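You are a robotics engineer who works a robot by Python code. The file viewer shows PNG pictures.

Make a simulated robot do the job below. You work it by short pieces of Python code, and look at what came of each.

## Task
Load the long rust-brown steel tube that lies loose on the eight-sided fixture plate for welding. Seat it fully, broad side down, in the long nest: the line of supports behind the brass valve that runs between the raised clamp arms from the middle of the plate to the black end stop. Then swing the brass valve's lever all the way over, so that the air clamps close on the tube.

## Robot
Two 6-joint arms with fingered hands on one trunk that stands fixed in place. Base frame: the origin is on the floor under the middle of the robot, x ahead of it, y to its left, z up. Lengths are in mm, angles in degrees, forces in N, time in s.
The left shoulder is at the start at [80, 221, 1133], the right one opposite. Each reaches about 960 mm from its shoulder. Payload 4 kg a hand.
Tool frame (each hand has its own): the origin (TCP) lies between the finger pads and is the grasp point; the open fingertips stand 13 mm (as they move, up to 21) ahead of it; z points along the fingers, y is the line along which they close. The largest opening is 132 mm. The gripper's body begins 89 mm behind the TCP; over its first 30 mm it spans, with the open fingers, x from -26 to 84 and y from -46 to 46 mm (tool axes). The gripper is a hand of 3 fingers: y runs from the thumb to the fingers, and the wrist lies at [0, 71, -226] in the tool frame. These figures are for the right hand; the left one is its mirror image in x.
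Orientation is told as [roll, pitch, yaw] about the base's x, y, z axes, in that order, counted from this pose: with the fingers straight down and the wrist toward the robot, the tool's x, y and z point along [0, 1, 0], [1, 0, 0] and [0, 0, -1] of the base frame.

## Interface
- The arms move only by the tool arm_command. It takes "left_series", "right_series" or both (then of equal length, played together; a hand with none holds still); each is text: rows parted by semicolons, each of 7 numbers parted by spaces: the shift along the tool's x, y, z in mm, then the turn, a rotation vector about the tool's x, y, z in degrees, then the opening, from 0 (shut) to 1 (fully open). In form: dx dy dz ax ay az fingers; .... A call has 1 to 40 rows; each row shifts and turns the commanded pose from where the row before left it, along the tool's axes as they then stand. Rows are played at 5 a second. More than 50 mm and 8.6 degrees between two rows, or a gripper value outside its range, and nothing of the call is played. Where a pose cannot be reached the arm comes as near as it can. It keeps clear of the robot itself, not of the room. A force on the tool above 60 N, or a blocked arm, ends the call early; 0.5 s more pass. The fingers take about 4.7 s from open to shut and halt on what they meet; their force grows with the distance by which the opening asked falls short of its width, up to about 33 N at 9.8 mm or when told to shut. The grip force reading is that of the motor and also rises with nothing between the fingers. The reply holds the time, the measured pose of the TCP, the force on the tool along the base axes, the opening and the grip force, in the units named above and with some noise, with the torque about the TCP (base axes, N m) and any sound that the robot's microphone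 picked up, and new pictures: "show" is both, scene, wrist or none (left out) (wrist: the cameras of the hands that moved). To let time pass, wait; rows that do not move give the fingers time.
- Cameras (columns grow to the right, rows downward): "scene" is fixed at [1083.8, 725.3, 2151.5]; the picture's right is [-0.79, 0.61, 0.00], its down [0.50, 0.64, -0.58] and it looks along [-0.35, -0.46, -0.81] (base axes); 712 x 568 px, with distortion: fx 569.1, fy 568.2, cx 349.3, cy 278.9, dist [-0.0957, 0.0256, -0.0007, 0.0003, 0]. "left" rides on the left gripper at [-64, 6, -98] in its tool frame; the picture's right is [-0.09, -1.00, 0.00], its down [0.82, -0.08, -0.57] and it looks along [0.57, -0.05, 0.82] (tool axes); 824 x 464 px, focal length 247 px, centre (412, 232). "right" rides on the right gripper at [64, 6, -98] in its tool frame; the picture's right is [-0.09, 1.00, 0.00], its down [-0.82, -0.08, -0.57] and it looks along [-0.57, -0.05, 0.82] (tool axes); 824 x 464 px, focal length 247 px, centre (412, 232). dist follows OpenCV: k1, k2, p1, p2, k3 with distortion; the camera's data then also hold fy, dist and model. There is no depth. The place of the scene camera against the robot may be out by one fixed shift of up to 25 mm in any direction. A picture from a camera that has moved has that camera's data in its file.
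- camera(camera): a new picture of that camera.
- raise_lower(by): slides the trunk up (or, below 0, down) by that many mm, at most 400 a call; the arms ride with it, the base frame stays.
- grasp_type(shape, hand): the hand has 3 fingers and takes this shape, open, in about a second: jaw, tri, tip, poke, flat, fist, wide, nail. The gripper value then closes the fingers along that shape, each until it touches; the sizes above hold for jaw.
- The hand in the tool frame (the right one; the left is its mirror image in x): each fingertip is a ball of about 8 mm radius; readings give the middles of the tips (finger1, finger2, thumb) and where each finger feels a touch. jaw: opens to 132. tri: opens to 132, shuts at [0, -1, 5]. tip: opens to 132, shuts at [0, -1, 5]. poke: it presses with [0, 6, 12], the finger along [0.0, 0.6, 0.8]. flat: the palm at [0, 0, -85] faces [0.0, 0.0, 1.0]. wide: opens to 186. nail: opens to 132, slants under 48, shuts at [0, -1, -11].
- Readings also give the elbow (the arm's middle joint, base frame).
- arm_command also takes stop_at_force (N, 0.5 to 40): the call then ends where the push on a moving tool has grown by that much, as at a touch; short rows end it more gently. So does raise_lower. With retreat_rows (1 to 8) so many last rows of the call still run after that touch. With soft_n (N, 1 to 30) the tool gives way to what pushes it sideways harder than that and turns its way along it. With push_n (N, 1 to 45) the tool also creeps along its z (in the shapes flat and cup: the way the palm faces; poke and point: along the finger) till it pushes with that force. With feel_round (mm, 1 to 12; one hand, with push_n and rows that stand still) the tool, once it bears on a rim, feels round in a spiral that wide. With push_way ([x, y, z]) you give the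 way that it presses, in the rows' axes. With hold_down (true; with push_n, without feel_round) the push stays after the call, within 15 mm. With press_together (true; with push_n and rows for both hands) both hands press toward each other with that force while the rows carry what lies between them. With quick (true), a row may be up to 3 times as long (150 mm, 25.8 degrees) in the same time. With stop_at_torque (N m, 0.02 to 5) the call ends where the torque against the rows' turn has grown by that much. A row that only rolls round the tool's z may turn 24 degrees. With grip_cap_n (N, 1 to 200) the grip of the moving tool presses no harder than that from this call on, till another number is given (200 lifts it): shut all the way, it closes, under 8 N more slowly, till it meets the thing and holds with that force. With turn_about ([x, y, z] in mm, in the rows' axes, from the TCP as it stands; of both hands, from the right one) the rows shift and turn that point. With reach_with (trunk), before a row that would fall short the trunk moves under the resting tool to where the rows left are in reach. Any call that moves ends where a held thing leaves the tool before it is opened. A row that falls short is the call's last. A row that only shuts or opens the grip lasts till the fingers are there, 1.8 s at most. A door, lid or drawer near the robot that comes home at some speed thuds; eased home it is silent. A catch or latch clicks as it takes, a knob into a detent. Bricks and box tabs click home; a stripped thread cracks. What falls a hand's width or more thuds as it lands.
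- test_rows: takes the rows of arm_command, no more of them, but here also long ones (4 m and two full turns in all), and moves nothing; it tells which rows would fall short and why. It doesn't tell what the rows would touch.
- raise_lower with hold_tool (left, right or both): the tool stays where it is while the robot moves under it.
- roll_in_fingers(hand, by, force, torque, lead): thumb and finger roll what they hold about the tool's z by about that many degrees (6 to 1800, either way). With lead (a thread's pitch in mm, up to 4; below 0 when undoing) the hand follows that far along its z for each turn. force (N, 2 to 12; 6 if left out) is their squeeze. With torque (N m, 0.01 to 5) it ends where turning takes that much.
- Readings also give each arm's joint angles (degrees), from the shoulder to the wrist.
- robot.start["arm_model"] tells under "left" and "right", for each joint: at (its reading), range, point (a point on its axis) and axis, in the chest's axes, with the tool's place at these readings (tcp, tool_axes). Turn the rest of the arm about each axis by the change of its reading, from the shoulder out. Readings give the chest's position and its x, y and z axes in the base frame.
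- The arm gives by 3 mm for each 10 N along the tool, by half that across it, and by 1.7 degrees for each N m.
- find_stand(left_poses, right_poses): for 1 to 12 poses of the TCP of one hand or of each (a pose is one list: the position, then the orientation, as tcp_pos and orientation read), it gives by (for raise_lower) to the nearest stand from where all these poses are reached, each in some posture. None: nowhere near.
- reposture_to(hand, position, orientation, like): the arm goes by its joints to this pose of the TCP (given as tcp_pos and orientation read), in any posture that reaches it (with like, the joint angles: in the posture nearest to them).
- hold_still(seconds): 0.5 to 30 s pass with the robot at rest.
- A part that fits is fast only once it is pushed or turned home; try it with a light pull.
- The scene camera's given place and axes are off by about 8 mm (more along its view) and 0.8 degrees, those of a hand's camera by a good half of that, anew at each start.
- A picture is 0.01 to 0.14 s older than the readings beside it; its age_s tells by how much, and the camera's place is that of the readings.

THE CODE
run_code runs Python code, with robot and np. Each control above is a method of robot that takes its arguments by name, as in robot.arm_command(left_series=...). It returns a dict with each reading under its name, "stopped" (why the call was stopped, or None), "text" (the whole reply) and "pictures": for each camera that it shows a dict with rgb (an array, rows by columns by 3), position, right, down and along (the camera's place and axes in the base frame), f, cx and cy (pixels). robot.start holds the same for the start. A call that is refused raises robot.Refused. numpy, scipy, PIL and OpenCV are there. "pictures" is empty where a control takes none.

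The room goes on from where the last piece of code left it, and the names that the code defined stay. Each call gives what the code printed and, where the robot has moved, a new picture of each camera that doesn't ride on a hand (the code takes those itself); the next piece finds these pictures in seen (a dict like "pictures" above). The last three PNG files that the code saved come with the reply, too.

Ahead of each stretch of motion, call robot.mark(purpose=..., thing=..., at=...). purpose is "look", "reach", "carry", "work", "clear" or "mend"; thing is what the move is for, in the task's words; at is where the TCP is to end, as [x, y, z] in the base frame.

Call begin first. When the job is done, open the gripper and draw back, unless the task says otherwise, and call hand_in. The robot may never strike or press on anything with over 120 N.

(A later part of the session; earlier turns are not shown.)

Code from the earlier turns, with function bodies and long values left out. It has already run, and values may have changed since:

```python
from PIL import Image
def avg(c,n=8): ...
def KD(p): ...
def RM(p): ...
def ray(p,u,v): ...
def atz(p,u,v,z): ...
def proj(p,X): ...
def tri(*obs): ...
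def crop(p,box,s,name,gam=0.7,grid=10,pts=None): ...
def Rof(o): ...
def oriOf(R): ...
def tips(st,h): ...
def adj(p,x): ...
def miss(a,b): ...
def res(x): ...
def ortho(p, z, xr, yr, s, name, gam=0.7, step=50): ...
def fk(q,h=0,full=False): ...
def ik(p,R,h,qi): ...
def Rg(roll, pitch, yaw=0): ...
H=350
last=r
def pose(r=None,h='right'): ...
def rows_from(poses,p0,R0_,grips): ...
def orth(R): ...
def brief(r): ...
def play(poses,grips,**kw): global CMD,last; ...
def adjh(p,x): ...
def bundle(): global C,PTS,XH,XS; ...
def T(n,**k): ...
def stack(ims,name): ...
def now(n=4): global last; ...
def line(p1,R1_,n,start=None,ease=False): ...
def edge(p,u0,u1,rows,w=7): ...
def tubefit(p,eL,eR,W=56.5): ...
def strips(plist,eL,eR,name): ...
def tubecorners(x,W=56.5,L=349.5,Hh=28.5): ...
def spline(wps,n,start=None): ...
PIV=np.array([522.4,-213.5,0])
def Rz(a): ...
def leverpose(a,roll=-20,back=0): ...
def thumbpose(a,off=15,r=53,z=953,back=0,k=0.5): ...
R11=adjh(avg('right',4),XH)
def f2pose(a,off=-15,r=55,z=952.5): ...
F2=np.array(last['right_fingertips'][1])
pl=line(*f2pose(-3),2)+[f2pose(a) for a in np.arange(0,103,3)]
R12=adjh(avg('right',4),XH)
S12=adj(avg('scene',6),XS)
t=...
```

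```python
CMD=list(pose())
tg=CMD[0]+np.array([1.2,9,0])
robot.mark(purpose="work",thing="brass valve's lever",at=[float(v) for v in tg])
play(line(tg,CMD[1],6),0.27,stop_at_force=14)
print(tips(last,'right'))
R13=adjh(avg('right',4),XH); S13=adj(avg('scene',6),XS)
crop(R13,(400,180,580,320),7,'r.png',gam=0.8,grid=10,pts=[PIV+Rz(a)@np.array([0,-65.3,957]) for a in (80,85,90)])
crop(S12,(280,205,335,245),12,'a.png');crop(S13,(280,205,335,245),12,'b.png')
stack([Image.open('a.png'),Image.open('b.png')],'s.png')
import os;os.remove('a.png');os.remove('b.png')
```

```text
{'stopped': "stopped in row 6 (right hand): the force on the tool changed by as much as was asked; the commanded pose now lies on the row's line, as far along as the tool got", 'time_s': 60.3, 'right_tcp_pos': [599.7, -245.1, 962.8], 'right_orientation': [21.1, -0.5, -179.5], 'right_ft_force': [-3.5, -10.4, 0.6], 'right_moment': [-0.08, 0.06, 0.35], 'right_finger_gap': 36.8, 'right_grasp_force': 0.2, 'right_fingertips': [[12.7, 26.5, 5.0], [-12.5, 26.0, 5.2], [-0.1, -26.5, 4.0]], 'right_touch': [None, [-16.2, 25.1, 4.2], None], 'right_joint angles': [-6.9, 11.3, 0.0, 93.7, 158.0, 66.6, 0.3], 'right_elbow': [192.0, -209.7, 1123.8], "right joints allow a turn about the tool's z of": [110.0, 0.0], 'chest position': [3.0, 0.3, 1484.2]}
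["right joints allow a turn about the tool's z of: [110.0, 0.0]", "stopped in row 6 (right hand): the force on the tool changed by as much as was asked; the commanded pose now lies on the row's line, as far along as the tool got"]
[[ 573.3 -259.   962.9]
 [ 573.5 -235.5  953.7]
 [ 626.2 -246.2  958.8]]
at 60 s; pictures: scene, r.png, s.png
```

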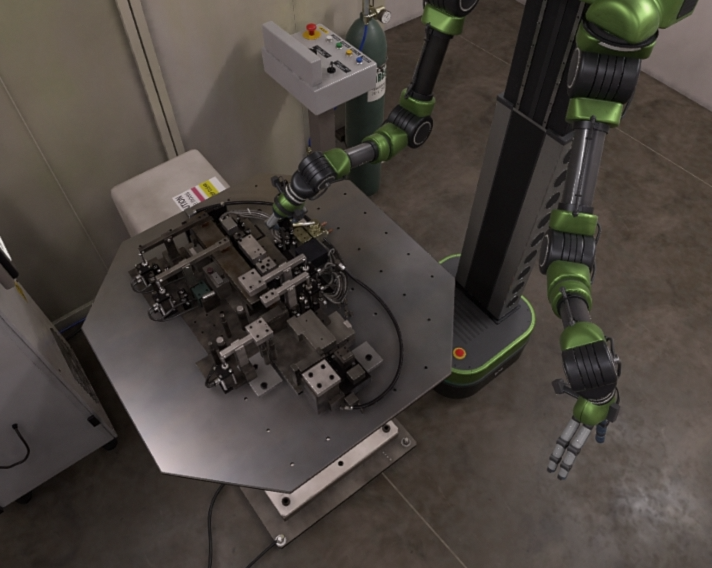

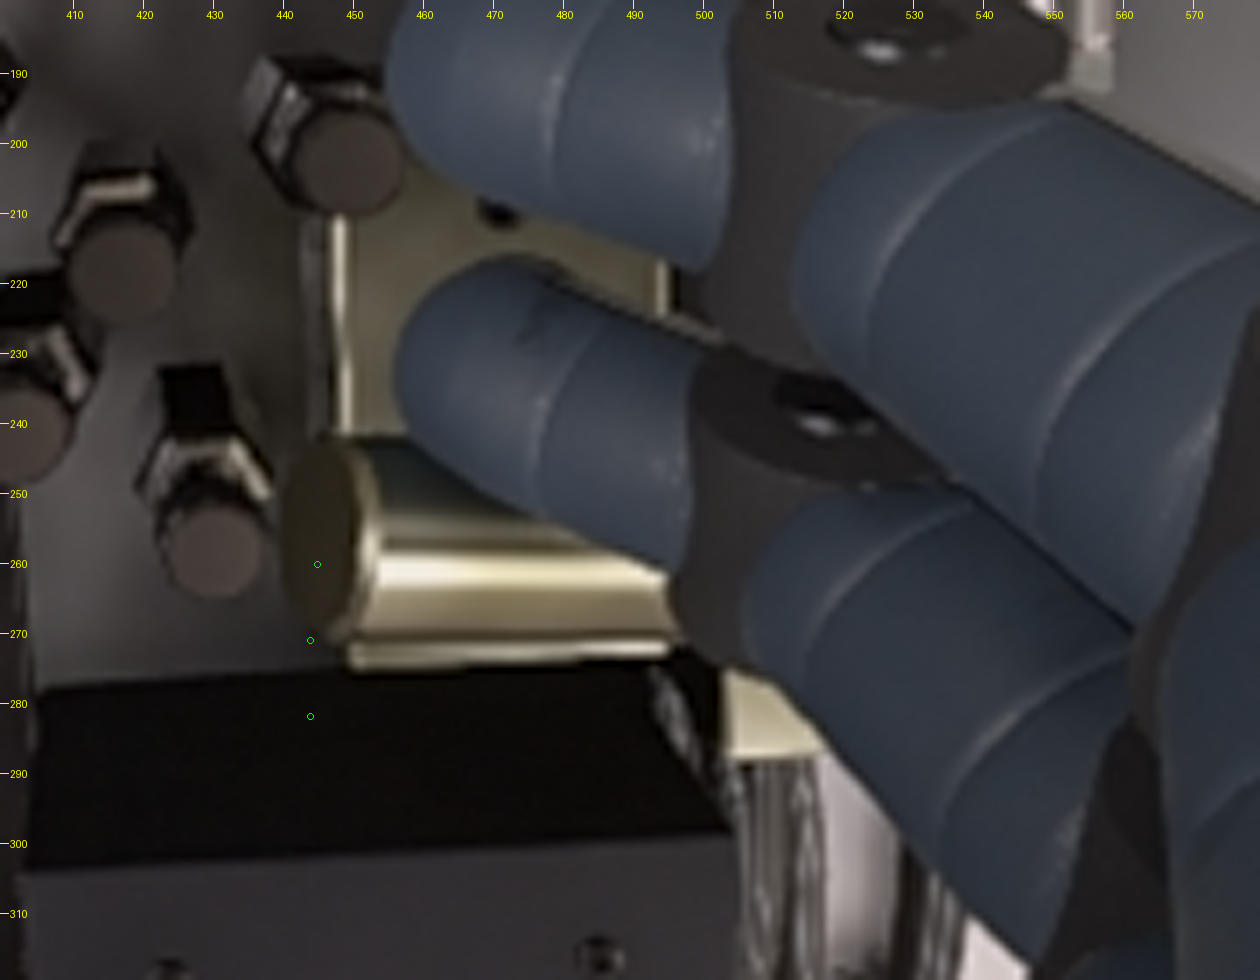

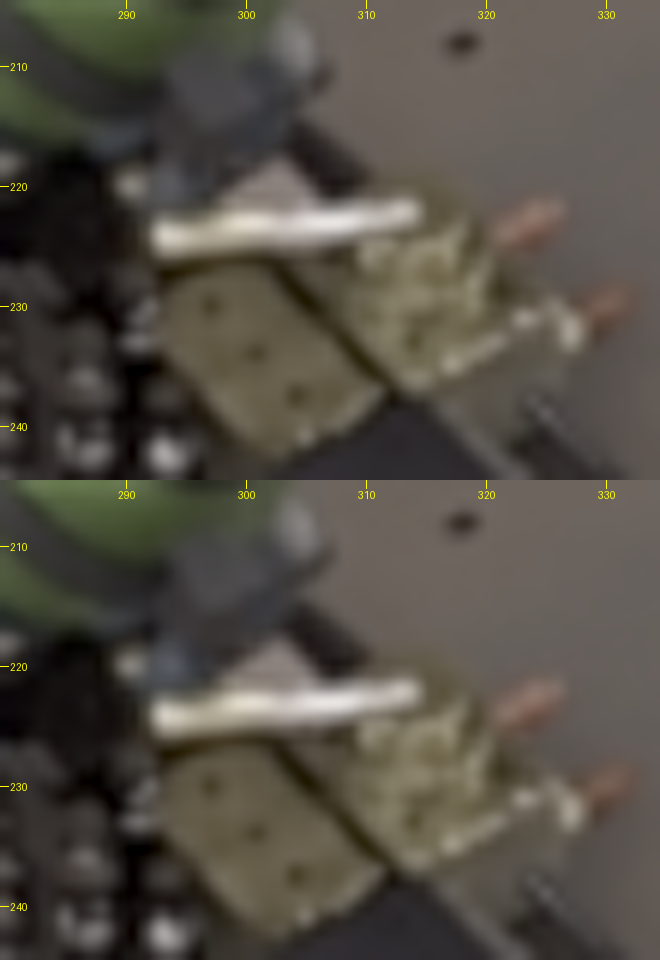

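```python
CMD=list(pose()); p=CMD[0]
Re=Rg(-20,0,-5)
pl=spline([(p+[-1,-14,3],Rg(-21,0,0)),(p+[-4,-20,45],Rg(-21,0,-2)),((540,-255,1075),Re),((450,-235,1120),Re)],20)
g=[0.27]*6+list(np.linspace(0.32,1,14))
t=robot.test_rows(right_series=rows_from(pl,*CMD,g))['text'];print(t)
robot.mark(purpose="clear",thing="brass valve's lever",at=[450,-235,1120])
play(pl,g)
R14=adjh(avg('right',4),XH); S14=adj(avg('scene',12),XS)
crop(R14,(0,0,824,464),2,'r.png',gam=0.7,grid=50,pts=[PIV+Rz(79)@np.array([0,-64,957])])
crop(S14,(140,170,350,370),6,'s.png',pts=tubecorners(np.array([792,-228.5,983.7,0,0.1])))
```

```text
every row is in reach
right fingertips at the last pose, as now bent (base frame): [[424.0, -243.0, 1118.0], [426.0, -220.0, 1110.0], [478.0, -237.0, 1115.0]]
{'stopped': None, 'time_s': 64.9, 'right_tcp_pos': [450.4, -233.2, 1119.9], 'right_orientation': [18.9, 0.3, 174.4], 'right_ft_force': [0.1, -1.2, -0.9], 'right_moment': [-0.01, 0.0, 0.0], 'right_finger_gap': 132.2, 'right_grasp_force': 0.0, 'right_fingertips': [[12.2, 75.7, 4.8], [-12.0, 74.1, 5.4], [0.3, -75.3, 4.6]], 'right_joint angles': [-12.3, 1.7, 0.0, 135.0, 153.9, 98.9, -1.9], 'right_elbow': [128.5, -211.9, 1111.1], "right joints allow a turn about the tool's z of": [60.0, -10.0], 'chest position': [3.1, 0.8, 1484.2]}
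["right joints allow a turn about the tool's z of: [60.0, -10.0]"]
at 65 s; pictures: scene, r.png, s.png
```

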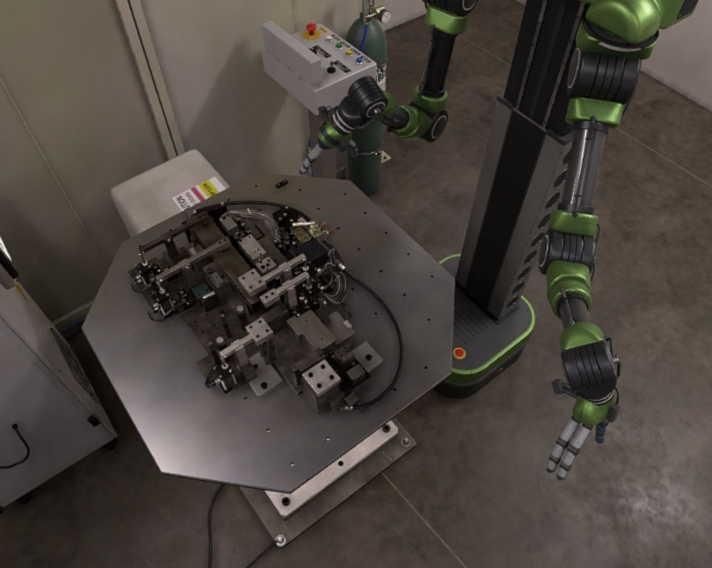

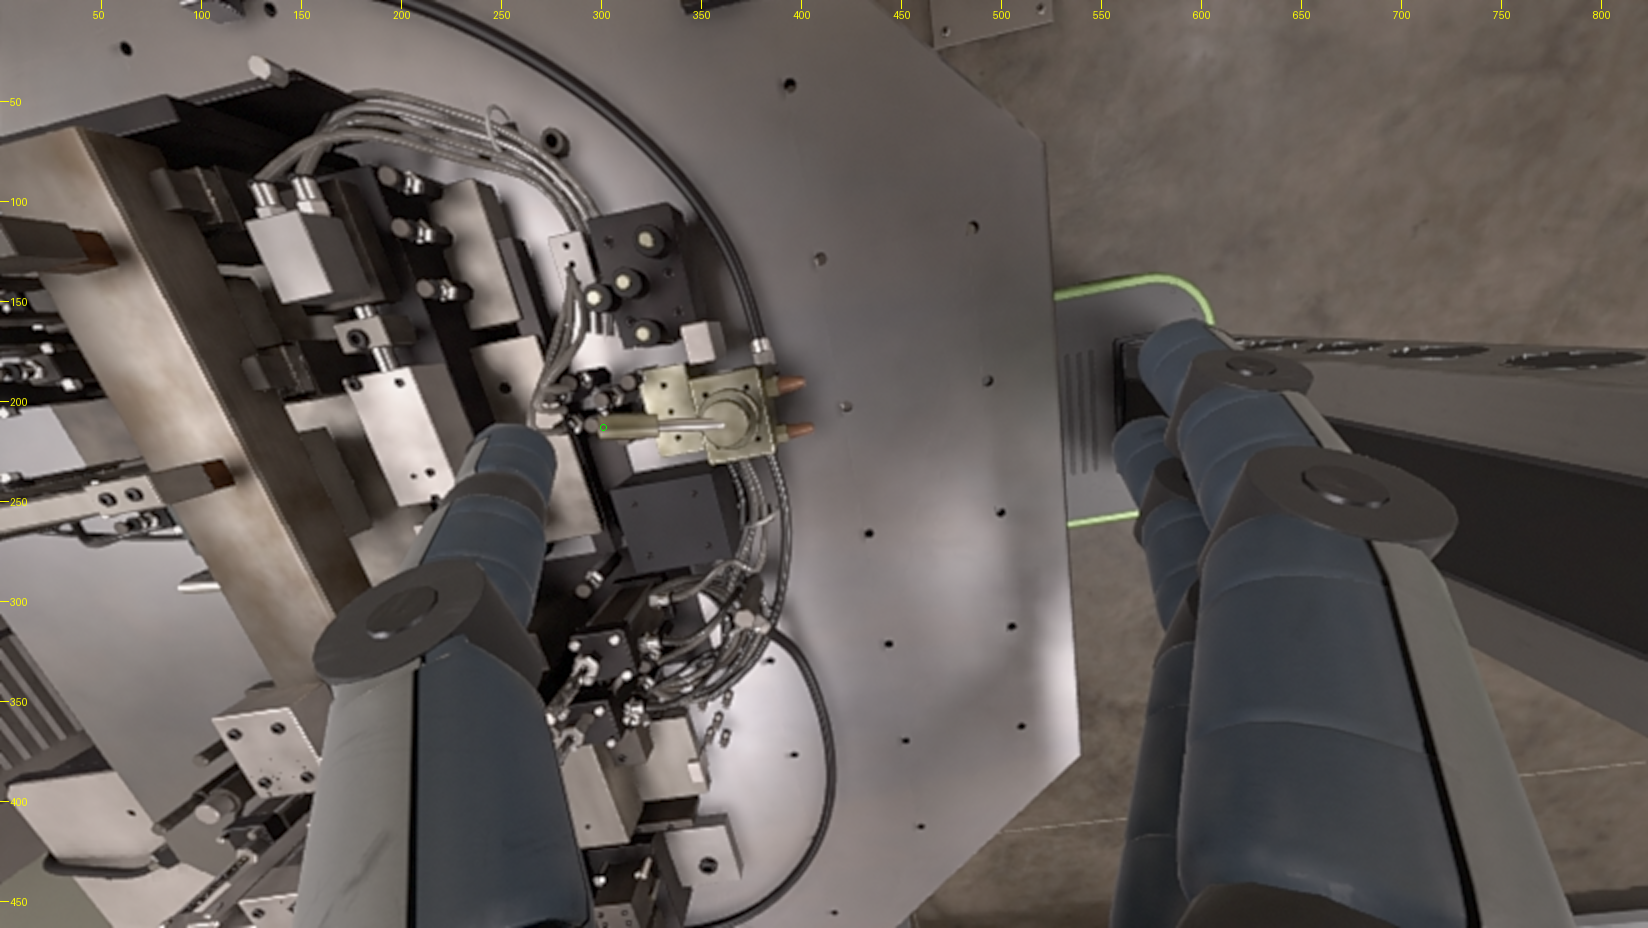

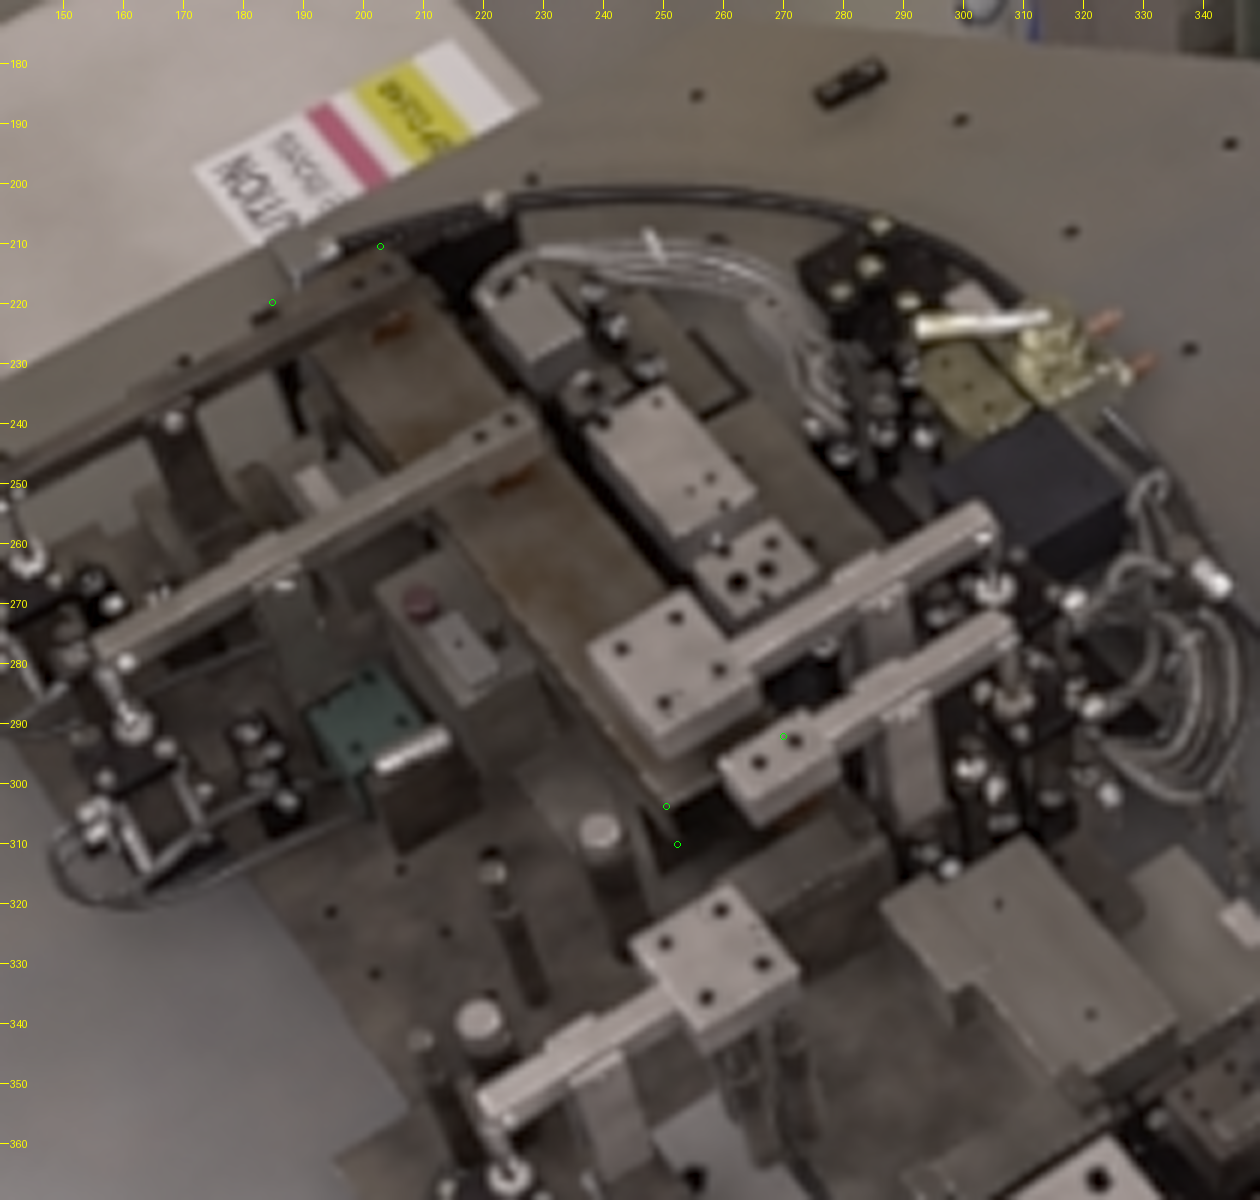

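Request:
hand_in()

```text
Handed in.
```

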